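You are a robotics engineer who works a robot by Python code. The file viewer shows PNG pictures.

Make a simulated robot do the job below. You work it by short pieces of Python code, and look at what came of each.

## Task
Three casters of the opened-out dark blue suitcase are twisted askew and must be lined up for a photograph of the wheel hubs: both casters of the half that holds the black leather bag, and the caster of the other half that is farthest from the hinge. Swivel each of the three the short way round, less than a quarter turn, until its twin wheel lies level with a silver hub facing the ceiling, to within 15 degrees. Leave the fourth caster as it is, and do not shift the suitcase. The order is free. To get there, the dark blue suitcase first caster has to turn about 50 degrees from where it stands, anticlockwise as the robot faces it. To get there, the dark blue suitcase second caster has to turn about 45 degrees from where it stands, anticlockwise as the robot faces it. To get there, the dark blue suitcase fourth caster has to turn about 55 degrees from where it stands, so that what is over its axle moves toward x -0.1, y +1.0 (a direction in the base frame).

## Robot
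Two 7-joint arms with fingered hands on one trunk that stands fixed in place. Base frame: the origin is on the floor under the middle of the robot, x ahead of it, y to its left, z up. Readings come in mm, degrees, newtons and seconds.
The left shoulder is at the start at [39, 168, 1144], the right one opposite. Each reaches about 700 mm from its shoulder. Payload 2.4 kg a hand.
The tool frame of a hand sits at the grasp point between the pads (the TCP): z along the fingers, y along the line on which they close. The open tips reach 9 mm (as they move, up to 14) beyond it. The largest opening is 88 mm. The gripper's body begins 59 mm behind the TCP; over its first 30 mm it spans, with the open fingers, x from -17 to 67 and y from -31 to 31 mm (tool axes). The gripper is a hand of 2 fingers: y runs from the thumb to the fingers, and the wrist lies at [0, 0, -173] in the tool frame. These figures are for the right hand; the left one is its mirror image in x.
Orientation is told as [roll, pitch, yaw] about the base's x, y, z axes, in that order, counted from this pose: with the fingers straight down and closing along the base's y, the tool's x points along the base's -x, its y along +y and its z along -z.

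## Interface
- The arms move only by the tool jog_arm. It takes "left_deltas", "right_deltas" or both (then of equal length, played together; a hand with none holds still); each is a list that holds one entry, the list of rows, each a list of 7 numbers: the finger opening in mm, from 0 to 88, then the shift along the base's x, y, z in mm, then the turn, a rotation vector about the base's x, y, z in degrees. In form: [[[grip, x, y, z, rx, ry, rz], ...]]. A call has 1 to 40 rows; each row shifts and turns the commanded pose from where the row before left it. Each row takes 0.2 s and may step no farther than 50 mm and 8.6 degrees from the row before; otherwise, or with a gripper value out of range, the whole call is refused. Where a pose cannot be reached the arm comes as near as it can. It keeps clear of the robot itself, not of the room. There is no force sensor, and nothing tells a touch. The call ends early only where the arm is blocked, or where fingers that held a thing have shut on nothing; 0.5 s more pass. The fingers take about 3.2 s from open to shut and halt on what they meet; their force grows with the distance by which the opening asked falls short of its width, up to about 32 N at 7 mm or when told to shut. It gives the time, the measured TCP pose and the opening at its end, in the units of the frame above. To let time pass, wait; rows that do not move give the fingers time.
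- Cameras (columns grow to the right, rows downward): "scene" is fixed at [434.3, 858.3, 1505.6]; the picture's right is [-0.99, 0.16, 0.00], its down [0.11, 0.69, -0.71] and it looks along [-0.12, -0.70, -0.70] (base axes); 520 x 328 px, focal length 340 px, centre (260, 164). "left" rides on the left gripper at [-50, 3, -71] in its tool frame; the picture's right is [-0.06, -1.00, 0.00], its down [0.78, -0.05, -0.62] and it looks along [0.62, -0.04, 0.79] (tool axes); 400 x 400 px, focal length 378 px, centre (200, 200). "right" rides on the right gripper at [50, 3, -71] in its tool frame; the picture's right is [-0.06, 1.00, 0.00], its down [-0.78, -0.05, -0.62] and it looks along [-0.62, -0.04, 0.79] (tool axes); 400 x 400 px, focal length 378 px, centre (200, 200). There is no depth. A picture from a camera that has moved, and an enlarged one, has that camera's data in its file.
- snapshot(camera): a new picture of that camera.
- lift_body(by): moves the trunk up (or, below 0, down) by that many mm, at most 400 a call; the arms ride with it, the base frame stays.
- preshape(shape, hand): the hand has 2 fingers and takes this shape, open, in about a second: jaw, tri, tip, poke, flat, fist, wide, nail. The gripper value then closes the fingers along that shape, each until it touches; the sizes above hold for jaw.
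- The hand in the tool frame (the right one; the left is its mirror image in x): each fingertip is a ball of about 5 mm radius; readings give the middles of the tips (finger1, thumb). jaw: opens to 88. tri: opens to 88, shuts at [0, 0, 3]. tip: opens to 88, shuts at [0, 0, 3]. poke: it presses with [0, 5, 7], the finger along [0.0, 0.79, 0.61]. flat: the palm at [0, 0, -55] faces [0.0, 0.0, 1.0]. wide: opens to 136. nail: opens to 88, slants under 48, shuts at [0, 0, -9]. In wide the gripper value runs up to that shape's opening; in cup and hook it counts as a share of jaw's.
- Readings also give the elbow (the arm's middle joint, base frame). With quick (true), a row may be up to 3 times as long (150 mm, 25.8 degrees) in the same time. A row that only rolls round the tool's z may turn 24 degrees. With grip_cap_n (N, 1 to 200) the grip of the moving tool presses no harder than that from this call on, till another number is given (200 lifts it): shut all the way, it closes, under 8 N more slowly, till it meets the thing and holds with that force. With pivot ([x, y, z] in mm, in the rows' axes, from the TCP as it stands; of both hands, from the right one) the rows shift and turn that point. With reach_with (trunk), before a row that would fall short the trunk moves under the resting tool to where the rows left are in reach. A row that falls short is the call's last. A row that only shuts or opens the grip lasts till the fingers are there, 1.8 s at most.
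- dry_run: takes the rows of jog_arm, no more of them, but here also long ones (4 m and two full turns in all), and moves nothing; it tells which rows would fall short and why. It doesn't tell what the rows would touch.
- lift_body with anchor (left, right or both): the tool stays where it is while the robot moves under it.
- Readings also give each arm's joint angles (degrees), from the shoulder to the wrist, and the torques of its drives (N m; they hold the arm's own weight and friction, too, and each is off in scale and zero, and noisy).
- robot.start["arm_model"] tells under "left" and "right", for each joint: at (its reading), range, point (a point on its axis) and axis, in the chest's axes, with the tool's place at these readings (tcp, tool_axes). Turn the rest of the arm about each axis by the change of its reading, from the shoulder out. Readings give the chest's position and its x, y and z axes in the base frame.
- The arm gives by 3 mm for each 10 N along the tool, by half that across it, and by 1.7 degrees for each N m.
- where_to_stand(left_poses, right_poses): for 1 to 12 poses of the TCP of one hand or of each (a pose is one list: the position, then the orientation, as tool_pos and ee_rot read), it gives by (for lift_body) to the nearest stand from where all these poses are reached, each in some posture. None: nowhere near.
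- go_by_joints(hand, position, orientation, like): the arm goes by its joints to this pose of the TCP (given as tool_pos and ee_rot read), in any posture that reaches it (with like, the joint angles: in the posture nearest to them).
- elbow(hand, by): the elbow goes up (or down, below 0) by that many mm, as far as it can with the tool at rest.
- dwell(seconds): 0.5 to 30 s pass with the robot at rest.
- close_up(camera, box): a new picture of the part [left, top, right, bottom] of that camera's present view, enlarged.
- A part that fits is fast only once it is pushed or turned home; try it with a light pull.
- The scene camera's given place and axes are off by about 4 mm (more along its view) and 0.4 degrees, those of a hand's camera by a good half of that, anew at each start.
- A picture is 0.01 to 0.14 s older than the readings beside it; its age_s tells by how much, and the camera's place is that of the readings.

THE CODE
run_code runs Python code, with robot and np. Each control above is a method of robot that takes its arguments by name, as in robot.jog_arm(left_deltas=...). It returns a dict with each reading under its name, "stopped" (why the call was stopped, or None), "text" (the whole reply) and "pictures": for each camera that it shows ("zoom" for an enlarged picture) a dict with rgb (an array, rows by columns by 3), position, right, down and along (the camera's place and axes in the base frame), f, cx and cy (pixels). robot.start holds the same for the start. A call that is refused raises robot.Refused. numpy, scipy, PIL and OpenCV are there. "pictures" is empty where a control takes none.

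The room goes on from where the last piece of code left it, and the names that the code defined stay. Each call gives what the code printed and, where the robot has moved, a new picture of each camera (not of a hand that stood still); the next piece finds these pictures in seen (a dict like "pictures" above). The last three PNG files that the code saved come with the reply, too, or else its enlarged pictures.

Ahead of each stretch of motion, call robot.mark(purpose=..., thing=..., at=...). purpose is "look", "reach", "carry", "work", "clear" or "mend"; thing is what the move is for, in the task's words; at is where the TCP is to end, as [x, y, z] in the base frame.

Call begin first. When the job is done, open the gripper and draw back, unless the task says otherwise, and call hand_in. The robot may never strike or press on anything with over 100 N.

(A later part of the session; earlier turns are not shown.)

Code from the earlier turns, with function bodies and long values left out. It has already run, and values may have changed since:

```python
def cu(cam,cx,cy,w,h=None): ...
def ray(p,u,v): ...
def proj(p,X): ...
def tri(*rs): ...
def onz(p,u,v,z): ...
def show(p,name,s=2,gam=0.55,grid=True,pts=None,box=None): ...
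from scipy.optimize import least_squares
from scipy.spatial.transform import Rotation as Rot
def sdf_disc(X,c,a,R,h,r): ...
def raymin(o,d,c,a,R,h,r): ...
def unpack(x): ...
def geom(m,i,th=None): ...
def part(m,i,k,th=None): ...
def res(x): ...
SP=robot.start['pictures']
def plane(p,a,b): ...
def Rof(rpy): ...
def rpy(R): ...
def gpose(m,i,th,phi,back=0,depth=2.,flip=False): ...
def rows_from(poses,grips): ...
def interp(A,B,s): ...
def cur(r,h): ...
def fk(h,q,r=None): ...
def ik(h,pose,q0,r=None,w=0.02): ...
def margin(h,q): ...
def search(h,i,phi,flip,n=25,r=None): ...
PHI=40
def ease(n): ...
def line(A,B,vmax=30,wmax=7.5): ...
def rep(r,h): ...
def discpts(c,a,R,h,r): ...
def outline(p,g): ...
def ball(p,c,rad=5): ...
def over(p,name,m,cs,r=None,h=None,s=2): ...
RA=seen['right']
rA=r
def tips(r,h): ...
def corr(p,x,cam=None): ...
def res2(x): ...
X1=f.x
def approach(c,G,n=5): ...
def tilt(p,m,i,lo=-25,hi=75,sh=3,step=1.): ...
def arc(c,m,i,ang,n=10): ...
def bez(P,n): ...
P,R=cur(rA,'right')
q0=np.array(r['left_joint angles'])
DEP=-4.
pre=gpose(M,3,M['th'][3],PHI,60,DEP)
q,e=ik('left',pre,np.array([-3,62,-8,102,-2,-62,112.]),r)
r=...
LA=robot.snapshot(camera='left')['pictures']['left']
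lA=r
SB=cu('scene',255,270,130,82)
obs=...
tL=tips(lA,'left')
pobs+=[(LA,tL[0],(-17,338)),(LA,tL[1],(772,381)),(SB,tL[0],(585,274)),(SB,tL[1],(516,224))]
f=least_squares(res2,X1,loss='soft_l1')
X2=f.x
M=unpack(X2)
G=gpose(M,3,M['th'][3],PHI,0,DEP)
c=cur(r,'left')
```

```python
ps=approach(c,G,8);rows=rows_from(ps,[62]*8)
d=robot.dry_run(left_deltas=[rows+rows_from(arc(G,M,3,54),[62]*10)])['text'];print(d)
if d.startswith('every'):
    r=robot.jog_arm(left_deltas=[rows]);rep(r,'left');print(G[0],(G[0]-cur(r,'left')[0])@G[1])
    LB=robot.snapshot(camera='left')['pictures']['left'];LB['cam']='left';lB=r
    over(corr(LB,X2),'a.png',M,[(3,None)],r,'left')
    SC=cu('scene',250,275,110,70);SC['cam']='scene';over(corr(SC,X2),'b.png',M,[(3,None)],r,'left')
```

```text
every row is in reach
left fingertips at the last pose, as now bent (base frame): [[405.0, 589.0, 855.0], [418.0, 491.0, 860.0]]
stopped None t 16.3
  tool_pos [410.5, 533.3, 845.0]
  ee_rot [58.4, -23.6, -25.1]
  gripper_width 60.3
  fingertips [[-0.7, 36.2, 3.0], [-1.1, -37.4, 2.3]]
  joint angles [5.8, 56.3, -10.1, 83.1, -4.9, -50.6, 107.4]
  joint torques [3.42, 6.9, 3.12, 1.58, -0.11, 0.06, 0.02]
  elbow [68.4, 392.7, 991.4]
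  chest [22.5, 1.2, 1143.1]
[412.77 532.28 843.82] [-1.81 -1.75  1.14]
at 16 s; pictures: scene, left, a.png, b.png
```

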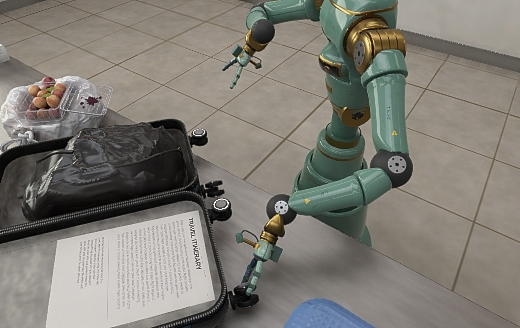

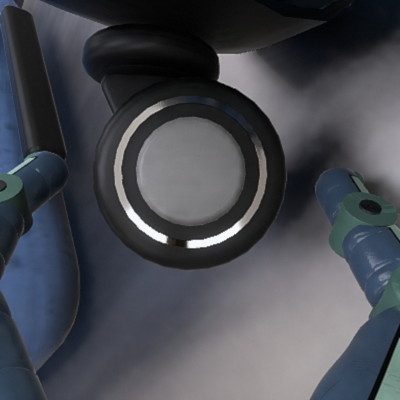

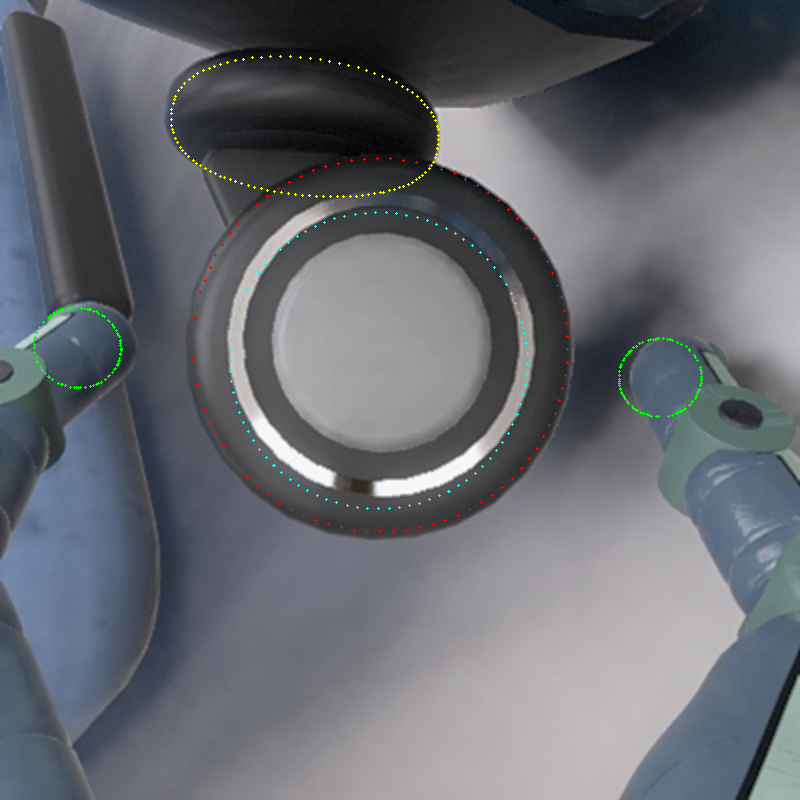

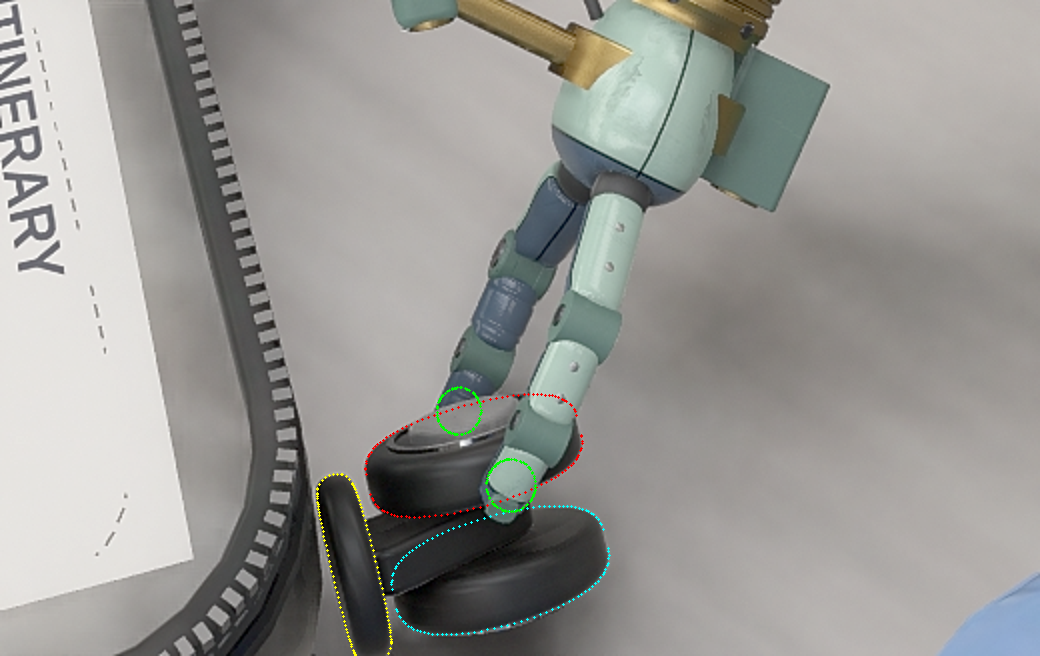

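```python
sh=1.3*geom(M,3)[1]+0.9*M['a']
r=robot.jog_arm(left_deltas=[[[56,*map(float,sh),0,0,0],[36,0,0,0,0,0,0]]],grip_cap_n=12);rep(r,'left')
def look(i,th,box,lo,hi):
    p=robot.snapshot(camera='left')['pictures']['left'];over(corr(p,X2,'left'),'a.png',M,[(i,th)],r,'left')
    p=cu('scene',*box);over(corr(p,X2,'scene'),'b.png',M,[(i,th)],r,'left');print(tilt(corr(p,X2,'scene'),M,i,lo,hi))
look(3,None,(246,288,80,52),35,70)
```

```text
stopped None t 17.5
  tool_pos [409.7, 534.2, 845.2]
  ee_rot [58.7, -23.6, -25.2]
  gripper_width 41.3
  fingertips [[-0.2, 23.7, 2.7], [-0.3, -28.5, 3.3]]
  joint angles [6.0, 56.3, -10.1, 83.1, -4.8, -50.7, 107.2]
  joint torques [3.2, 5.29, 2.05, 1.68, 0.19, 0.23, 0.03]
  elbow [68.4, 392.7, 991.4]
  chest [22.1, 1.2, 1143.2]
[(0.1986, 56.0, -1, 0), (0.1974, 56.0, -1, -1), (0.1969, 55.0, -1, 0)]
at 18 s; pictures: scene, left, a.png, b.png
```

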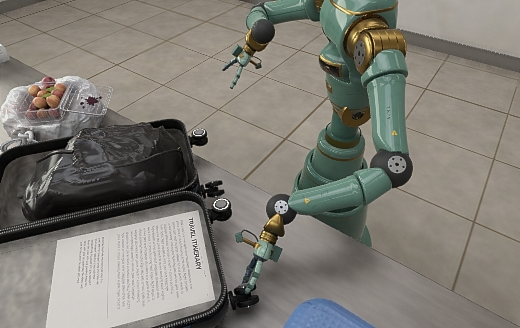

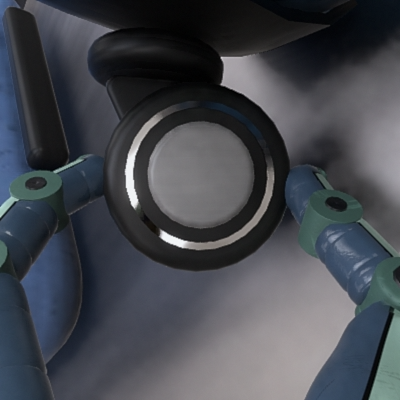

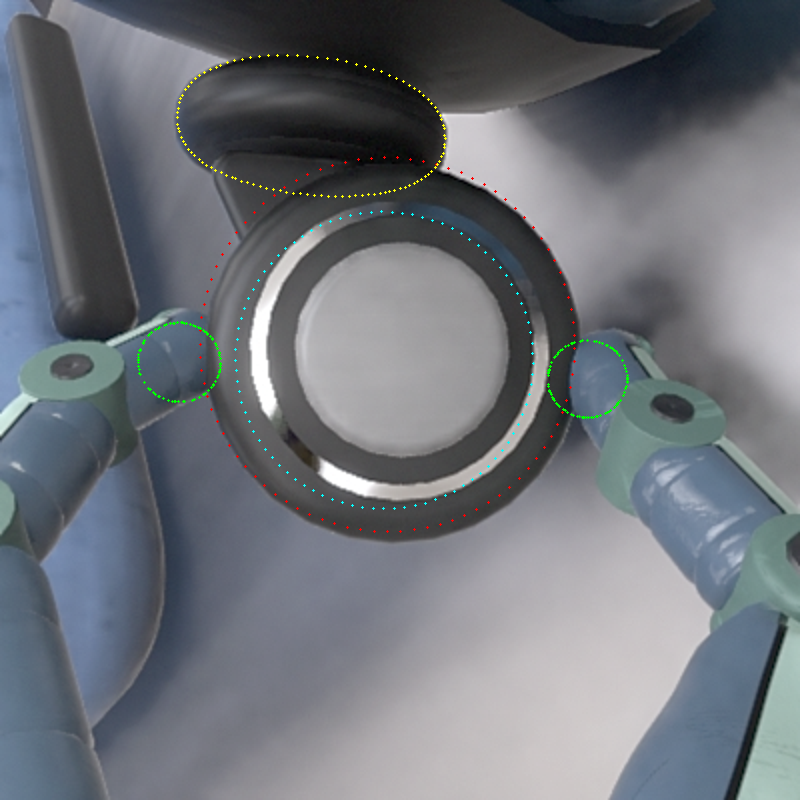

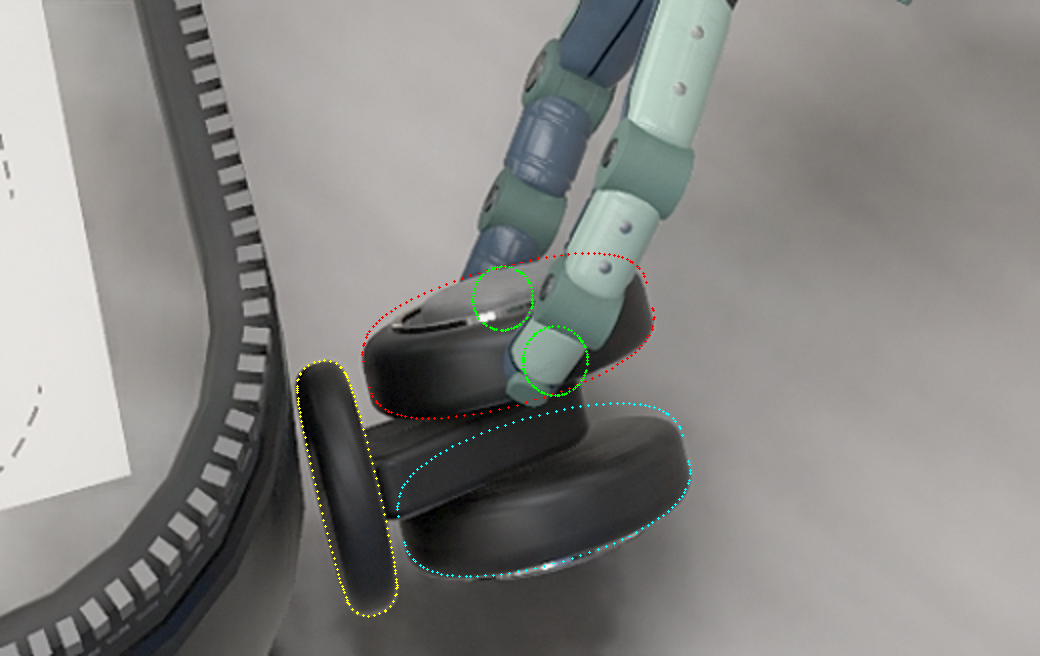

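```python
ps=arc(cur(r,'left'),M,3,56);rows=rows_from(ps,[36]*10)
d=robot.dry_run(left_deltas=[rows])['text'];print(d)
if d.startswith('every'):
    robot.mark(purpose='work',thing='dark blue suitcase fourth caster',at=[float(v) for v in ps[-1][0]])
    r=robot.jog_arm(left_deltas=[rows]);rep(r,'left');print(ps[-1][0])
    look(3,0,(246,288,80,52),-20,30)
```

```text
every row is in reach
left fingertips at the last pose, as now bent (base frame): [[409.0, 564.0, 854.0], [416.0, 513.0, 858.0]]
stopped stopped in row 3 (left hand): the held thing left the tool; the commanded pose is now the measured one t 18.3
  tool_pos [412.3, 531.2, 846.0]
  ee_rot [51.1, -27.9, -21.9]
  gripper_width 32.0
  fingertips [[-0.6, 19.1, 2.4], [-0.4, -22.7, 2.2]]
  joint angles [5.1, 58.4, -8.0, 83.9, 5.9, -48.9, 105.4]
  joint torques [3.22, 8.16, 3.59, 1.44, -0.22, 0.08, 0.02]
  elbow [68.2, 394.2, 996.9]
  chest [22.4, 1.2, 1143.1]
[408.5  542.95 858.83]
[(0.1382, 24.0, 0, -1), (0.1376, 24.0, 0, 0), (0.1372, 23.0, 0, 0)]
at 19 s; pictures: scene, left, a.png, b.png
```

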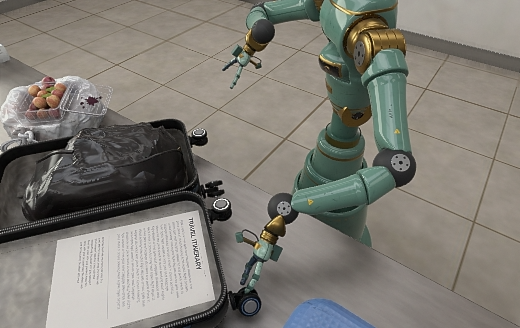

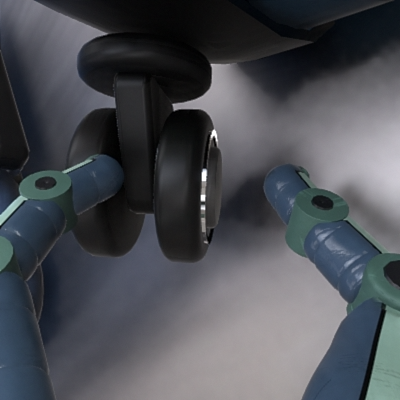

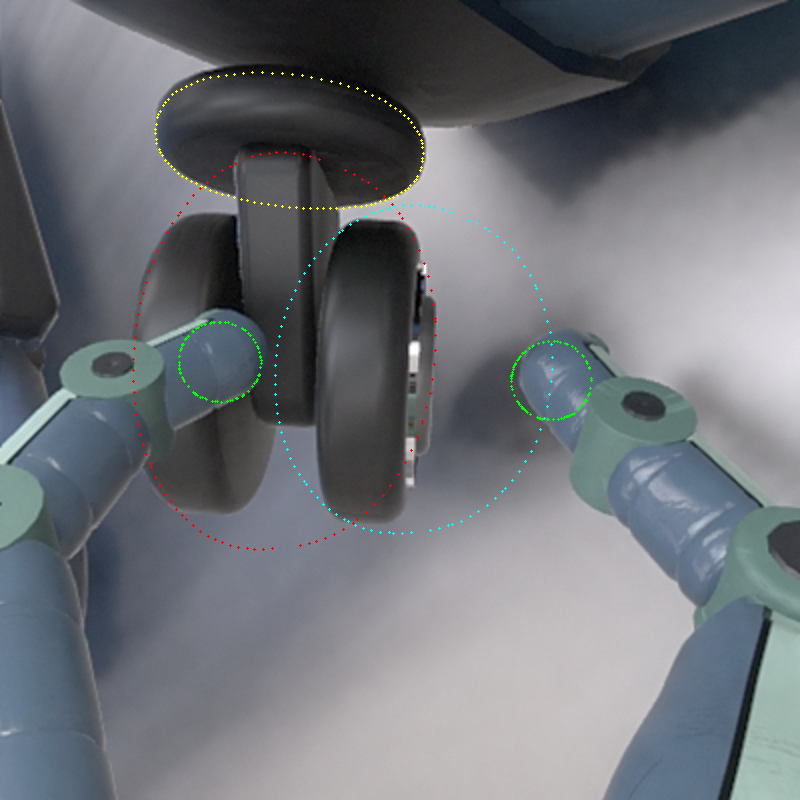

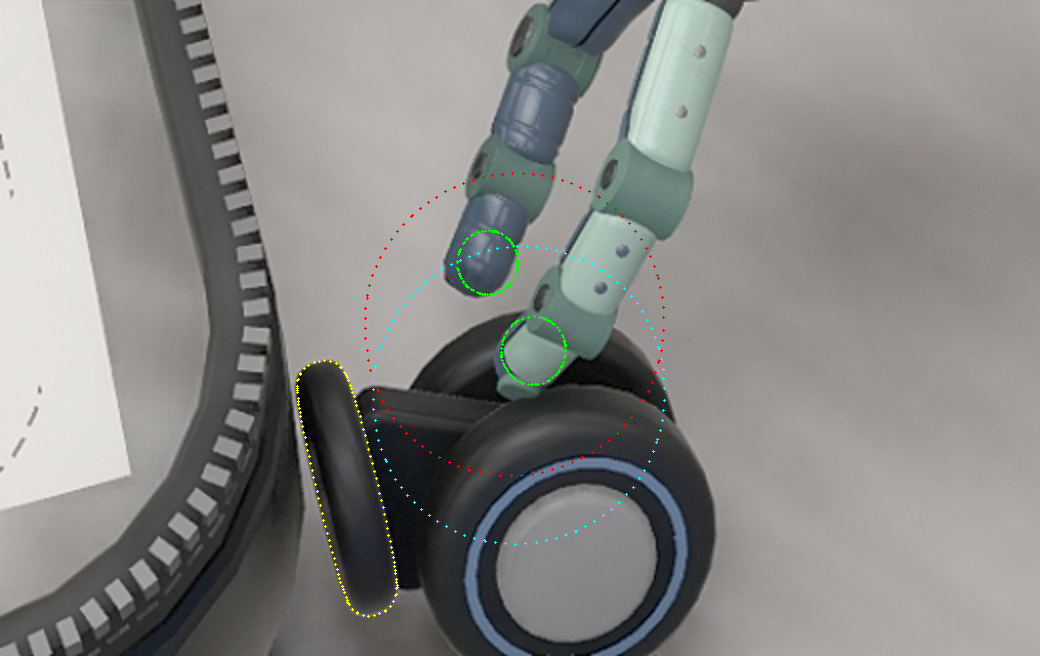

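```python
LC=robot.snapshot(camera='left')['pictures']['left'];LC['cam']='left';lC=r
SD=cu('scene',246,296,80,52);SD['cam']='scene'
t1=tilt(corr(LC,X2),M,3,100,160,sh=6);print(t1,tilt(corr(SD,X2),M,3,100,160))
TH4=t1[0][1]
over(corr(LC,X2),'a.png',M,[(3,TH4)],r,'left');over(corr(SD,X2),'b.png',M,[(3,TH4)],r,'left')
print('blue foot',[onz(corr(LA,X2),u/2,v/2,803).round() for u,v in ((165,300),(190,400),(196,460),(180,520),(120,600),(62,675))])
for z in (830,860,890,920): print(z,[onz(corr(SP['scene'],X2),u/3,v/3,z).round()[:2] for u,v in ((850,984),(890,922),(940,897),(990,902),(1120,984))])
def hpose(i,th,phi,back=0,tt=5):
    C,ax,t=geom(M,i,th);ph=np.radians(phi);z=t*np.cos(ph)+M['a']*np.sin(ph);y=-ax
    return M['P'][i]-M['L']*M['a']+(tt+3)*t-z*(4+back),np.stack([np.cross(y,z),y,z],1)
c=cur(r,'left')
for phi in (40,50,60):
    ps=[c]+[hpose(3,t_,phi) for t_ in [TH4]+list(range(120,39,-10))]
    print(phi,robot.dry_run(left_deltas=[rows_from(ps,[50]*20)])['text'].split('\n')[0])
print((hpose(3,TH4,40)[0]-c[0])@c[1])
```

```text
[(0.175, 120.0, 0, 0), (0.1736, 119.0, 0, 0), (0.173, 120.0, 0, -1)] [(0.1865, 121.0, 0, -1), (0.1864, 120.0, 0, -1), (0.1862, 122.0, -1, -2)]
blue foot [array([386., 718., 803.]), array([350., 684., 803.]), array([329., 674., 803.]), array([304., 681., 803.]), array([256., 729., 803.]), array([195., 790., 803.])]
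830 [array([354., 619.]), array([319., 585.]), array([282., 575.]), array([250., 584.]), array([186., 648.])]
860 [array([358., 630.]), array([325., 597.]), array([289., 587.]), array([259., 596.]), array([197., 657.])]
890 [array([362., 640.]), array([330., 609.]), array([296., 600.]), array([267., 608.]), array([209., 667.])]
920 [array([366., 651.]), array([336., 621.]), array([303., 612.]), array([276., 620.]), array([220., 676.])]
40 left hand would fall short: row 8, 9, 10 (row 8: the arm is stretched; short by 1.0 mm and 4.0 degrees; the last pose is in reach with the trunk moved by -150.0 mm; with reach_with the robot looks for a place from which the rows are in reach)
50 left hand would fall short: row 9, 10 (row 9: the arm is stretched; short by 1.0 mm and 6.0 degrees; the last pose is in reach with the trunk moved by -200.0 mm; with reach_with the robot looks for a place from which the rows are in reach)
60 left hand would fall short: row 10 (row 10: the arm is stretched; short by 1.0 mm and 7.0 degrees; the last pose is in reach with the trunk moved by -150.0 mm; with reach_with the robot looks for a place from which the rows are in reach)
[12.68 12.2  16.25]
at 19 s; pictures: scene, a.png, b.png
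```

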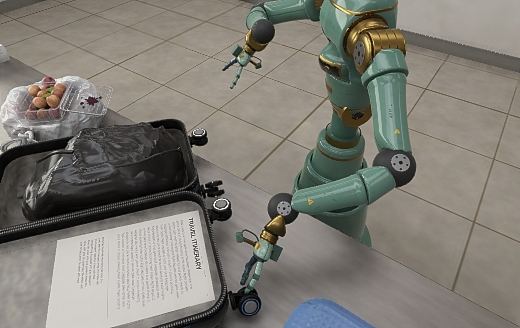

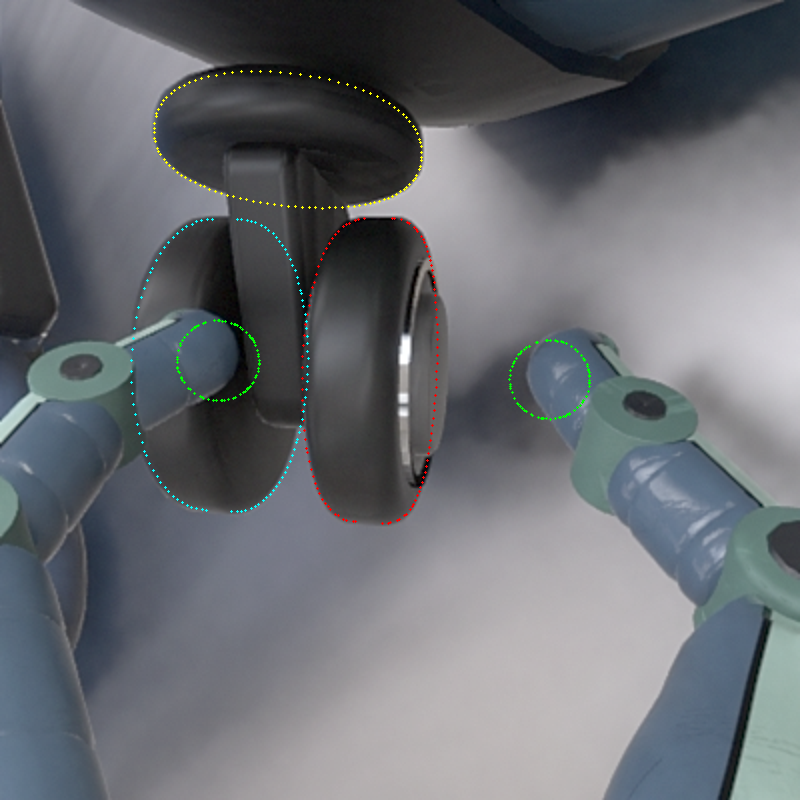

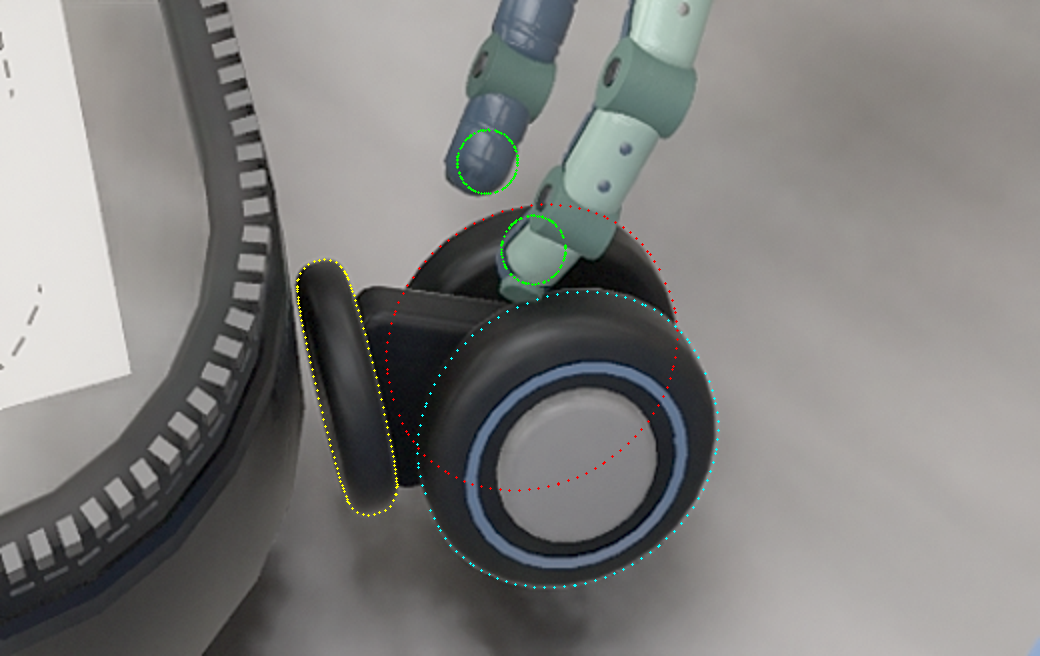

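```python
def fingerpts(pose,w):
    out=[];rad=[]
    for sg in (1,-1):
        ch=np.array([[0,sg*(w/2+5.5),4.5],[0,sg*(w/2+11),-9],[0,sg*(w*0.2+19),-38]])
        for a_,b_,r0,r1 in ((ch[0],ch[1],5.5,7.5),(ch[1],ch[2],7.5,8)):
            for s in np.linspace(0,1,6): out.append(pose[0]+pose[1]@(a_+(b_-a_)*s));rad.append(r0+(r1-r0)*s)
    return np.array(out),np.array(rad)
def clear(pose,w,cs):
    X,rad=fingerpts(pose,w);o=[]
    for i,th in cs: o.append(min((sdf_disc(X,*part(M,i,k,th))-rad).min() for k in 'ulp'))
    body=np.array([[x,y,z] for x in (-69,44) for y in (-16,16) for z in (-60,-115)])@pose[1].T+pose[0]
    wr=pose[0]-173*pose[1][:,2]
    return np.array(o+[(X[:,2]-rad).min()-798,body[:,2].min()-798,4-((body-M['P'][0])@M['a']).max()]).round(1),wr.round()
PH2=62
c=cur(r,'left');Hh=hpose(3,120,PH2);C,ax,t=geom(M,3,120)
n=10
pts=bez([c[0],c[0]-22*t-6*M['a'],Hh[0]-38*t-26*M['a'],Hh[0]-22*t-18*M['a'],Hh[0]],n)
ps=[(p_,interp(c,Hh,min(1,s*1.5))[1]) for p_,s in zip(pts,ease(n))]
gr=[36]+[62]*(n-1);ws=np.minimum(62,36+5.5*np.maximum(0,np.arange(n+1)-1))
for p_,w in zip(ps,ws): print(w,*clear(p_,w,[(3,120)]))
ps2=arc(Hh,M,3,75,12)
for p_,s in zip(ps2[::3],ease(12)[::3]): print(*clear(p_,58,[(3,120-75*s)]))
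rows=rows_from(ps,gr)
print(robot.dry_run(left_deltas=[rows+rows_from(ps2,[40]*12)])['text'])
```

```text
36.0 [-1.7 23.8 49.7 23.7] [315. 425. 942.]
36.0 [ 0.7 26.8 51.1 27.1] [310. 427. 944.]
41.5 [ 5.7 30.8 53.8 34.8] [300. 431. 946.]
47.0 [11.2 35.9 56.4 46. ] [285. 438. 949.]
52.5 [15.  38.7 56.3 58. ] [271. 449. 947.]
58.0 [15.  36.2 50.5 66.4] [259. 463. 940.]
62.0 [13.5 31.4 41.7 70.5] [253. 477. 928.]
62.0 [12.4 26.5 34.8 69.3] [254. 485. 920.]
62.0 [12.7 21.1 29.5 64.9] [258. 489. 915.]
62.0 [12.7 16.9 25.2 61.1] [261. 492. 911.]
62.0 [12.7 14.8 23.2 59.2] [263. 494. 909.]
[10.7 15.8 23.2 59.2] [263. 494. 909.]
[10.7 23.8 25.5 59.2] [260. 513. 917.]
[10.7 27.5 27.  59.2] [257. 540. 918.]
[10.7 16.2 23.2 59.2] [253. 567. 909.]
[10.7  8.6 22.5 59.2] [251. 583. 897.]
every row is in reach
left fingertips at the last pose, as now bent (base frame): [[410.0, 562.0, 823.0], [415.0, 529.0, 856.0]]
at 19 s; pictures: scene
```

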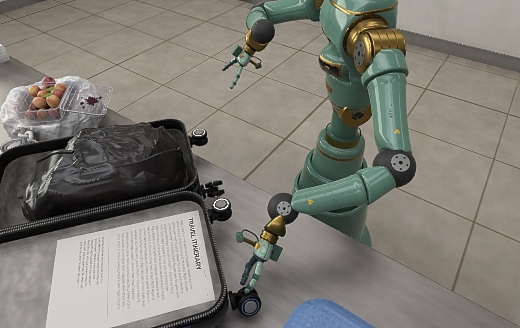

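```python
robot.mark(purpose='mend',thing='dark blue suitcase fourth caster',at=[float(v) for v in Hh[0]])
r=robot.jog_arm(left_deltas=[rows]);rep(r,'left');print((Hh[0]-cur(r,'left')[0])@Hh[1])
look(3,120,(250,292,80,52),95,140)
```

```text
stopped None t 21.4
  tool_pos [407.3, 554.2, 840.4]
  ee_rot [50.8, -50.2, -35.4]
  gripper_width 61.3
  fingertips [[0.2, 35.9, 3.9], [0.0, -37.2, 3.7]]
  joint angles [-4.7, 60.3, -1.9, 70.8, 13.4, -6.8, 110.7]
  joint torques [2.49, 7.72, 2.96, 1.05, 0.01, 0.14, 0.03]
  elbow [45.4, 401.2, 1008.5]
  chest [22.3, 1.4, 1143.1]
[ 0.89 -0.86  2.15]
[(0.179, 118.0, 0, -1), (0.1788, 117.0, 0, -1), (0.1779, 120.0, 0, 0)]
at 21 s; pictures: scene, left, a.png, b.png
```

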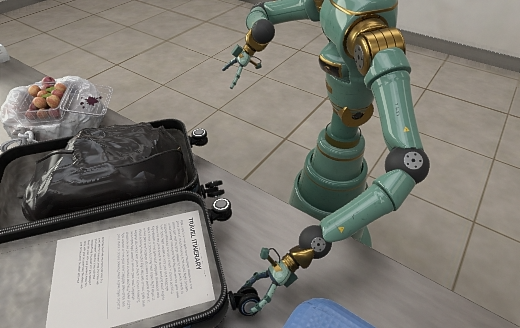

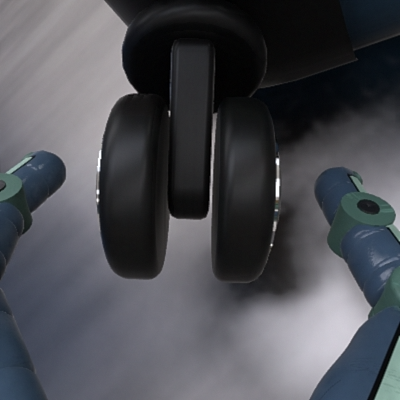

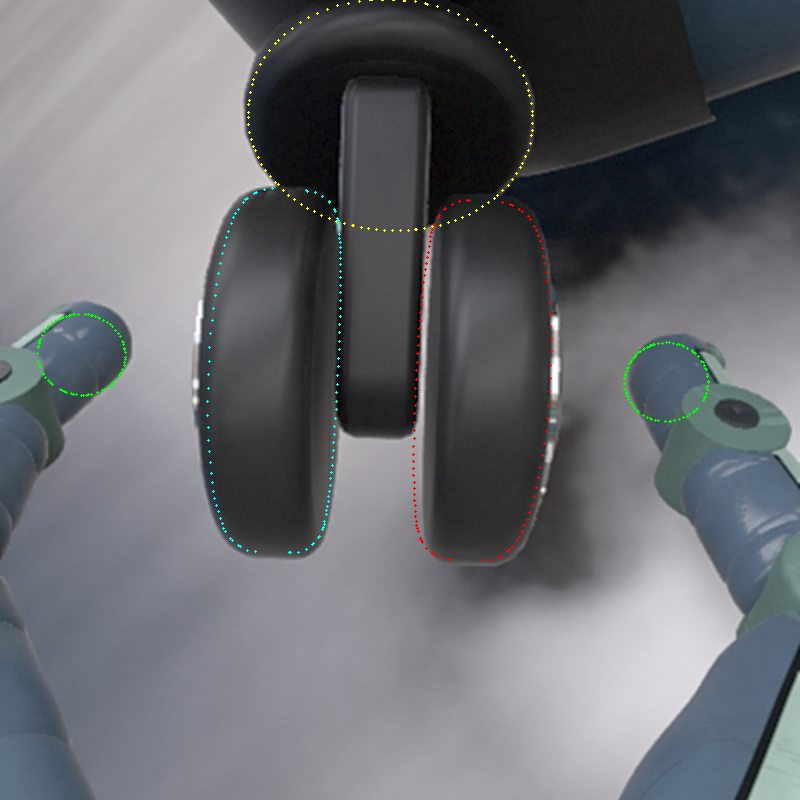

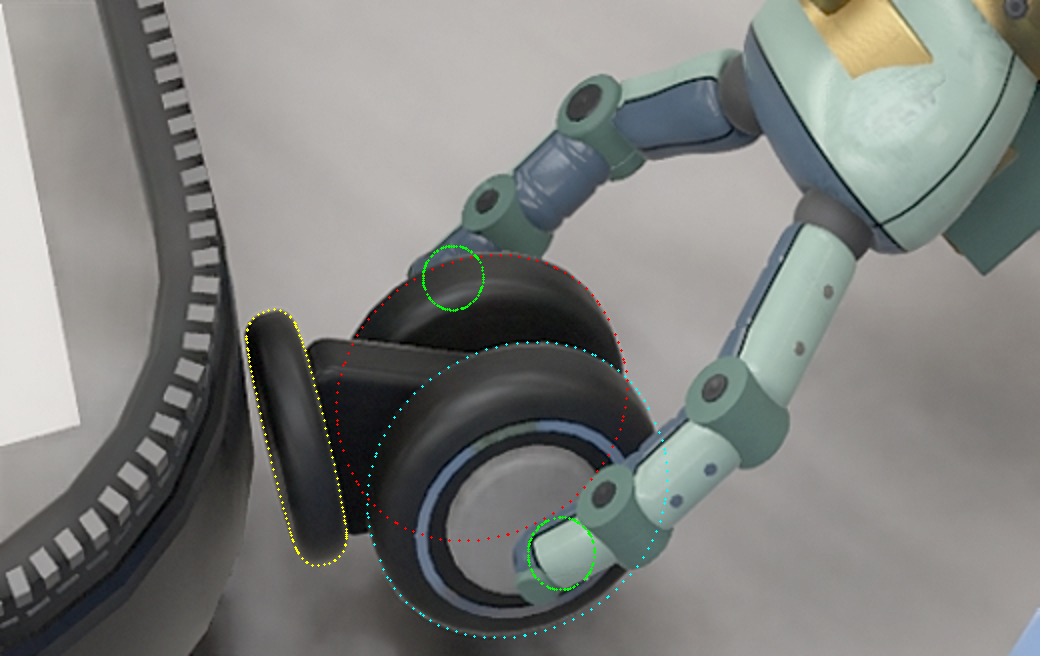

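```python
r=robot.jog_arm(left_deltas=[[[28,0,0,0,0,0,0]]],grip_cap_n=12);rep(r,'left')
if 32<r['left_gripper_width']<44:
    ps=arc(cur(r,'left'),M,3,75,13)
    robot.mark(purpose='mend',thing='dark blue suitcase fourth caster',at=[float(v) for v in ps[-1][0]])
    r=robot.jog_arm(left_deltas=[rows_from(ps,[28]*13)]);rep(r,'left');print(ps[-1][0],rpy(ps[-1][1]))
look(3,45,(250,292,80,52),25,125)
```

```text
stopped None t 22.9
  tool_pos [407.3, 554.2, 840.2]
  ee_rot [50.8, -50.0, -35.5]
  gripper_width 32.3
  fingertips [[0.1, 22.3, 2.8], [0.0, -20.6, 4.0]]
  joint angles [-4.7, 60.4, -1.9, 70.8, 13.4, -6.8, 110.7]
  joint torques [2.35, 7.87, 2.95, 1.31, -0.03, 0.22, 0.01]
  elbow [45.4, 401.2, 1008.5]
  chest [22.4, 1.6, 1143.1]
stopped None t 26.7
  tool_pos [408.9, 547.4, 840.1]
  ee_rot [-63.5, -40.2, 60.1]
  gripper_width 32.3
  fingertips [[0.3, 19.8, 3.2], [0.1, -22.4, 2.6]]
  joint angles [34.2, 50.9, 15.7, 14.3, 110.7, -65.6, 31.3]
  joint torques [3.74, 6.58, 0.16, 1.4, -0.2, -0.26, 0.01]
  elbow [141.4, 384.5, 1014.3]
  chest [22.4, 1.3, 1143.1]
[408.05 548.7  840.  ] [-65.1  -38.62  61.04]
[(0.2135, 45.0, 0, 0), (0.2132, 45.0, -1, 0), (0.2127, 46.0, 0, 0)]
at 27 s; pictures: scene, left, a.png, b.png
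```

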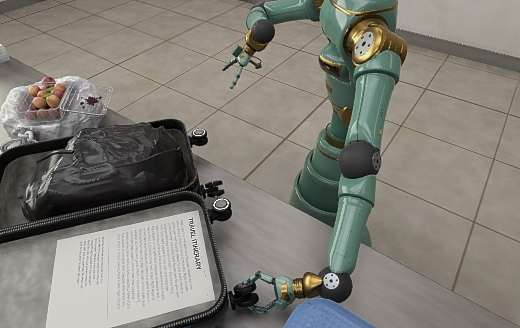

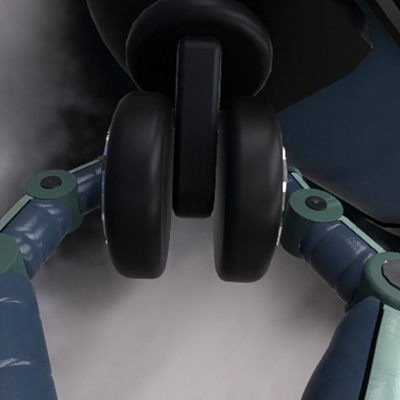

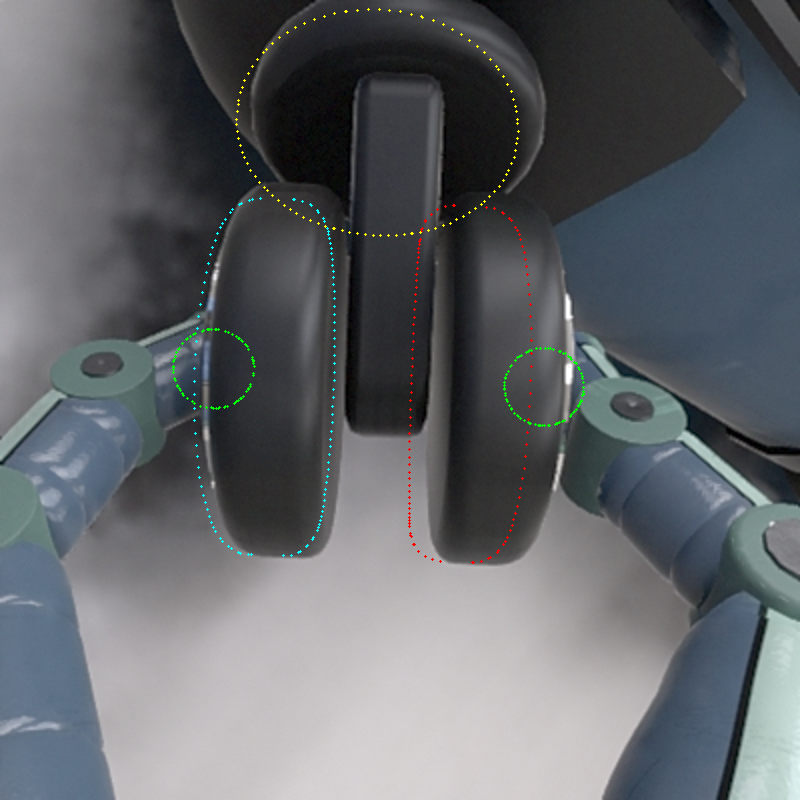

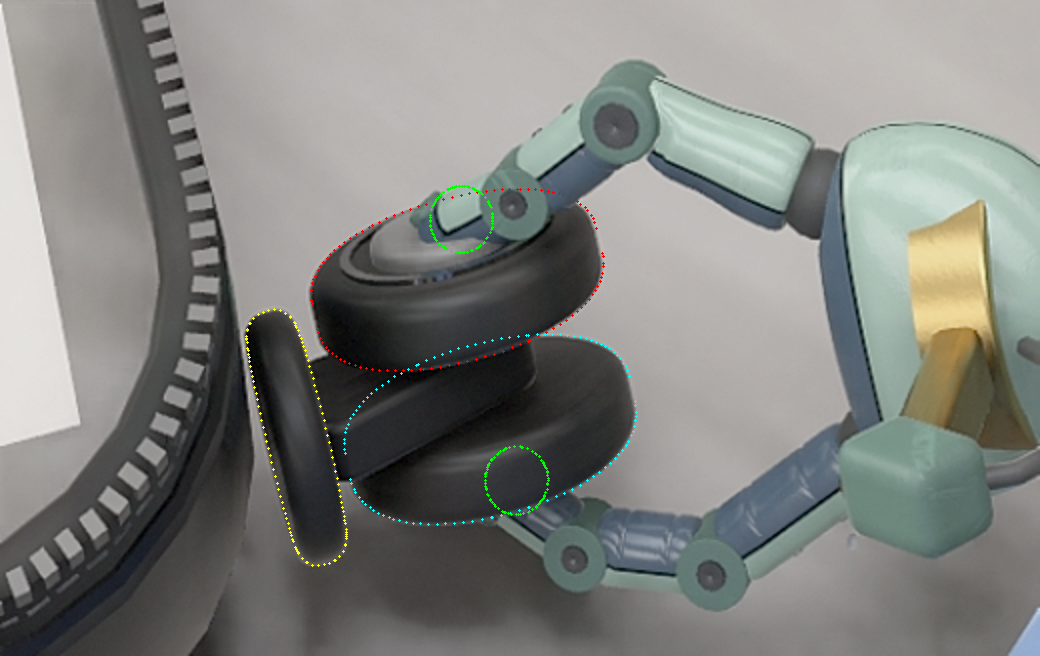

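```python
def hubturn(c,i,th0,th1,dphi,pitch,n):
    out=[];K0=c[0]+c[1]@[0,0,4.]
    for s in ease(n):
        Q=Rot.from_rotvec(-M['a']*(th0-th1)*s,degrees=True).as_matrix()
        K=M['P'][i]+Q@(K0-M['P'][i])
        R=Rot.from_rotvec(M['e']*pitch*s,degrees=True).as_matrix()@Q@c[1]@Rot.from_rotvec([0,-dphi*s,0],degrees=True).as_matrix()
        out.append((K-R@[0,0,4.],R))
    return out
c=cur(r,'left')
for dphi in (20,26):
    ps=hubturn(c,3,45,1,dphi,8,10)
    for p_,s in zip(ps[::2],ease(10)[::2]): print(*clear(p_,36,[(3,45-44*s)]),clear(p_,48,[(3,45-44*s)])[0],p_[1][:,2])
    print(robot.dry_run(left_deltas=[rows_from(ps,[28]*10)])['text'])
p=cu('scene',315,275,120,76);q=corr(p,X2,'scene')
show(q,'a.png',grid=False,pts=[(ball(q,c[0]-173*c[1][:,2],35),(255,0,0))])
```

```text
[-0.5 17.8 23.2 60.2] [250. 581. 899.] [ 5.5 13.7 23.2 60.2] [ 0.92 -0.2  -0.34]
[-0.5 15.6 22.4 63.3] [247. 581. 891.] [ 5.5 11.1 22.4 63.3] [ 0.94 -0.2  -0.29]
[-0.5 12.8 23.  69. ] [243. 576. 880.] [ 5.4  7.6 23.  69. ] [ 0.96 -0.17 -0.22]
[-0.6 11.3 26.5 75.3] [240. 566. 872.] [ 5.4  5.6 26.5 75.3] [ 0.98 -0.12 -0.17]
[-0.7 11.  32.9 82.2] [238. 553. 869.] [ 5.3  5.1 32.9 82.2] [ 0.99 -0.05 -0.15]
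[-0.7 11.5 37.9 86.6] [238. 545. 869.] [ 5.2  5.6 37.9 86.6] [ 0.99 -0.   -0.14]
left hand would fall short: row 3 (row 3: the arm is stretched; short by 2.0 mm and 6.0 degrees; another posture of the arm reaches the last pose; with reach_with the robot looks for a place from which the rows are in reach)
left fingertips at the last pose, as now bent (base frame): [[409.0, 545.0, 823.0], [415.0, 544.0, 865.0]]
[-0.5 17.8 23.2 60.2] [250. 581. 899.] [ 5.5 13.7 23.2 60.2] [ 0.92 -0.2  -0.34]
[-0.5 15.5 21.6 64.7] [246. 579. 890.] [ 5.5 11.  21.6 64.7] [ 0.94 -0.18 -0.28]
[-0.5 12.6 21.5 72.4] [241. 570. 877.] [ 5.4  7.4 21.5 72.4] [ 0.97 -0.14 -0.2 ]
[-0.6 11.  24.8 80.7] [238. 555. 869.] [ 5.4  5.4 24.8 80.7] [ 0.99 -0.06 -0.15]
[-0.7 10.8 31.5 89.2] [238. 538. 867.] [ 5.3  5.  31.5 89.2] [ 0.99  0.04 -0.13]
[-0.7 11.5 37.  94.3] [239. 527. 869.] [ 5.2  5.5 37.  94.3] [ 0.98  0.1  -0.14]
every row is in reach
left fingertips at the last pose, as now bent (base frame): [[409.0, 545.0, 823.0], [415.0, 544.0, 865.0]]
at 27 s; pictures: scene, a.png
```

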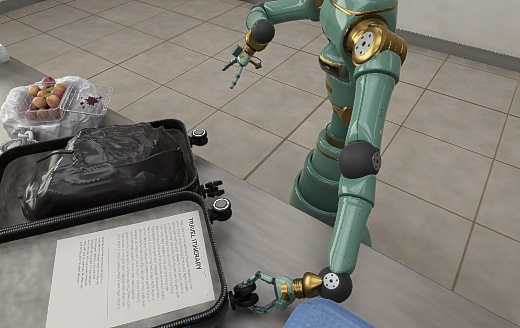

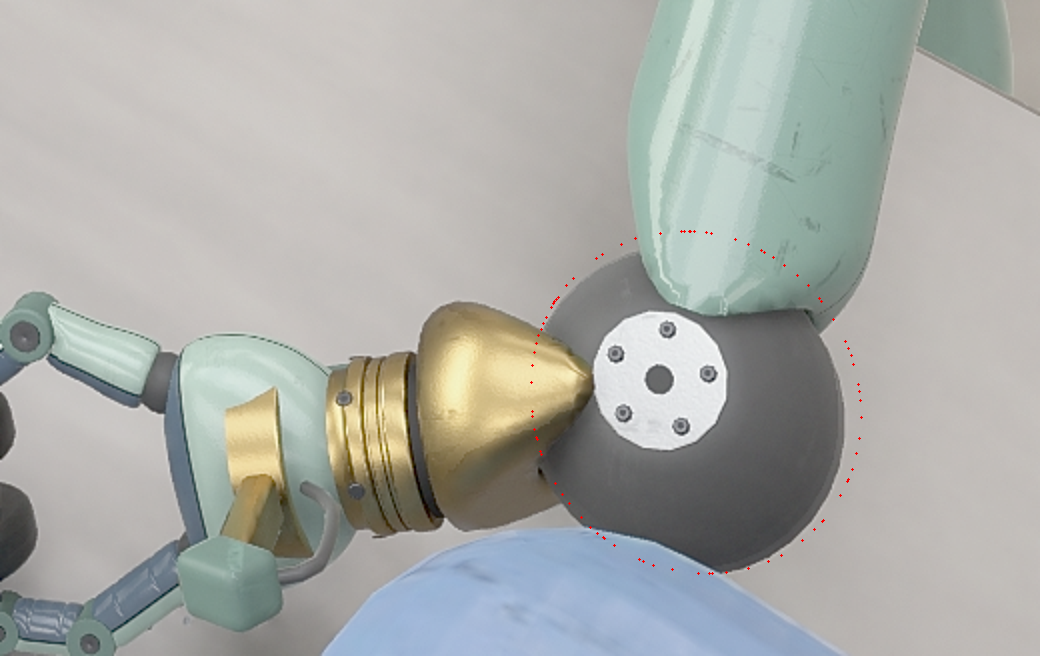

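```python
ps=hubturn(c,3,45,0,27,8,12)
rows=rows_from(ps,[28]*12);d=robot.dry_run(left_deltas=[rows])['text'];print(d)
if d.startswith('every'):
    robot.mark(purpose='work',thing='dark blue suitcase fourth caster',at=[float(v) for v in ps[-1][0]])
    r=robot.jog_arm(left_deltas=[rows]);rep(r,'left');print(ps[-1][0],rpy(ps[-1][1]))
    look(3,0,(250,292,80,52),-20,50)
```

```text
every row is in reach
left fingertips at the last pose, as now bent (base frame): [[409.0, 544.0, 823.0], [415.0, 544.0, 865.0]]
stopped None t 29.4
  tool_pos [407.5, 543.1, 845.1]
  ee_rot [-82.6, -2.1, 96.4]
  gripper_width 31.9
  fingertips [[-0.3, 21.2, 4.3], [0.1, -20.6, 2.4]]
  joint angles [7.4, 38.1, 29.6, 52.6, 124.2, -37.1, 78.6]
  joint torques [1.42, 5.5, 0.75, 1.31, -0.31, 0.13, 0.09]
  elbow [75.1, 343.6, 941.7]
  chest [21.1, 1.5, 1144.4]
[408.91 544.19 844.52] [-81.99  -1.74  96.71]
[(0.1991, 0.0, -1, 1), (0.1969, -1.0, -1, 1), (0.1963, 1.0, -1, 1)]
at 29 s; pictures: scene, left, a.png, b.png
```

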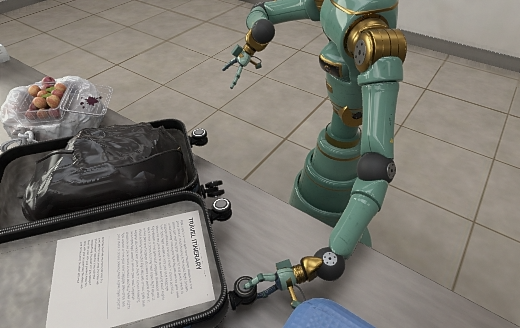

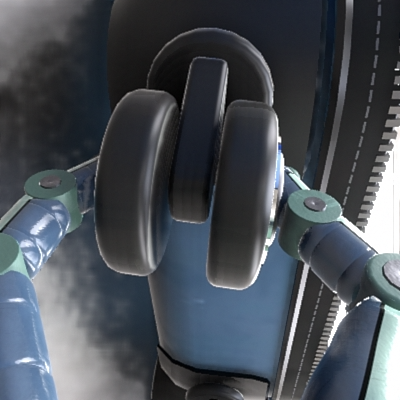

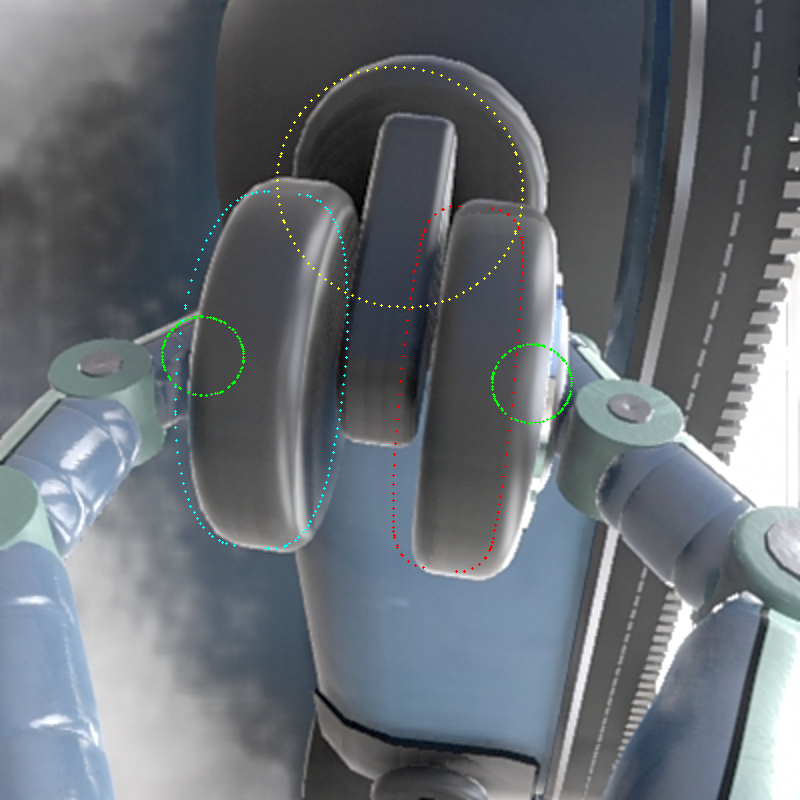

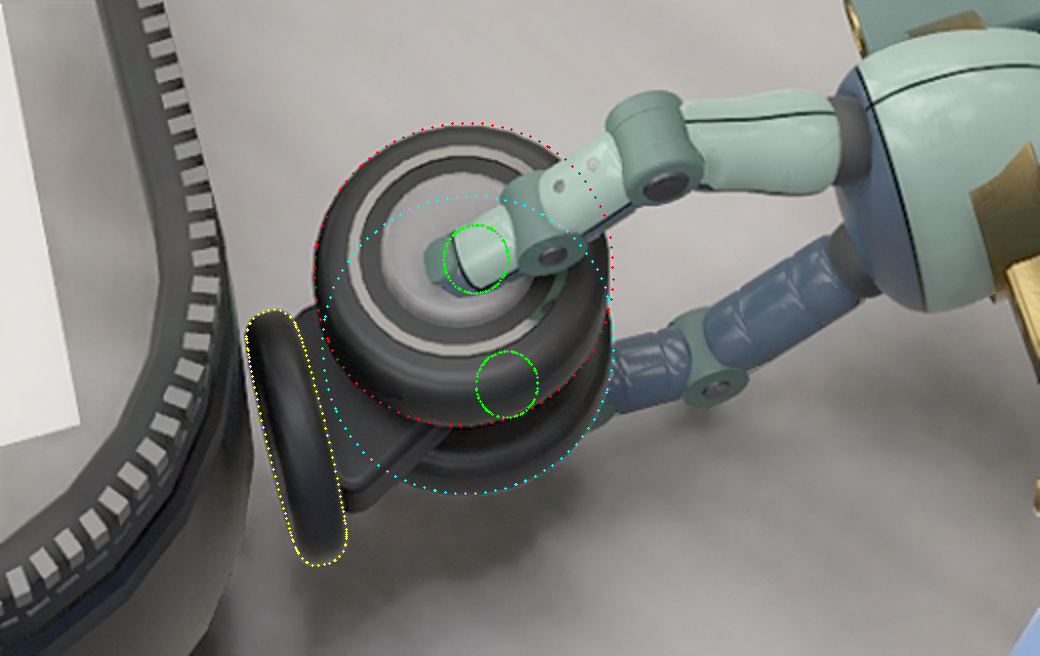

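```python
def hub2(i,th,phi,pitch,back=0,dz=0):
    p,R=hpose(i,th,phi);K=p+R@[0,0,4.];R=Rot.from_rotvec(M['e']*pitch,degrees=True).as_matrix()@R
    return K-R@[0,0,4.]-back*M['a']+[0,0,dz],R
c=cur(r,'left');a=M['a'];e=M['e']
H2p=hub2(1,46,87,8,45,6);H2g=hub2(1,46,87,8,0,1)
out=[(c[0]-a*s,c[1]) for s in (0,5,14,25,38)]
P0=out[-1][0];n=12
pts=bez([P0,P0-55*a+[0,0,10],P0-35*a-90*e+[0,0,40],H2p[0]-20*a+60*e+[0,0,25],H2p[0]],n)
tr=[(p_,interp(c,H2p,s)[1]) for p_,s in zip(pts,ease(n))]
ps=out+tr[1:];gr=[48]*7+list(np.linspace(50,58,len(ps)-8))
for p_,w in zip(ps,[48]+gr): print(p_[0].round(),*clear(p_,w,[(3,0),(2,2.5),(1,46)]))
ps2=arc(H2g,M,1,46,9)
for p_,s in zip(ps2[::3],ease(9)[::3]): print(*clear(p_,56,[(2,2.5),(1,46-46*s)]))
rows=[[48,0,0,0,0,0,0]]+rows_from(ps,gr)
print(robot.dry_run(left_deltas=[rows+rows_from([H2p]+ps2,[50]*10)])['text'])
```

```text
[408. 543. 845.] [  4.6 185.6 265.8   6.1  37.4  97.1] [237. 523. 867.]
[403. 542. 845.] [  4.6 186.4 266.    6.1  37.4 102.1] [232. 522. 867.]
[394. 541. 845.] [  4.7 188.1 266.6   6.1  37.4 111.1] [223. 521. 867.]
[383. 540. 845.] [  6.7 190.8 267.4   6.1  37.4 122.1] [212. 520. 867.]
[370. 538. 845.] [ 13.5 193.2 268.7   6.1  37.4 135.1] [199. 518. 867.]
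[358. 534. 848.] [ 24.4 192.8 267.9   9.   39.  146.6] [188. 515. 870.]
[345. 516. 855.] [ 43.5 180.3 254.4  16.7  44.2 161.8] [174. 497. 878.]
[343. 486. 862.] [ 57.7 154.5 227.4  24.1  48.5 167.2] [172. 467. 886.]
[346. 456. 867.] [ 74.1 126.8 198.2  27.9  50.1 167.1] [176. 437. 891.]
[352. 425. 869.] [ 93.5  99.8 168.6  30.5  49.9 164.7] [181. 407. 894.]
[358. 395. 869.] [115.3  74.9 139.3  31.5  48.1 161.2] [188. 377. 895.]
[366. 365. 868.] [138.7  54.8 110.9  31.3  45.  156.9] [196. 348. 895.]
[374. 335. 866.] [163.1  43.3  84.5  29.7  40.6 152.1] [204. 318. 893.]
[383. 306. 861.] [187.1  33.8  60.7  26.8  34.8 146.7] [213. 289. 890.]
[392. 277. 855.] [211.2  31.6  37.   22.3  27.4 140.5] [223. 260. 885.]
[401. 255. 849.] [230.2  37.9  25.2  16.9  19.9 134.6] [231. 238. 879.]
[406. 244. 845.] [239.2  42.9  23.6  13.2  15.3 131. ] [236. 227. 875.]
[23.6  8.6  8.9 10.3 86. ] [281. 233. 870.]
[32.   8.6  4.3 16.5 86. ] [280. 240. 869.]
[43.6  8.6  1.2 27.6 86. ] [279. 247. 866.]
[51.2  8.6  1.3 36.  86. ] [278. 252. 861.]
every row is in reach
left fingertips at the last pose, as now bent (base frame): [[453.0, 249.0, 822.0], [456.0, 250.0, 864.0]]
at 29 s; pictures: scene
```

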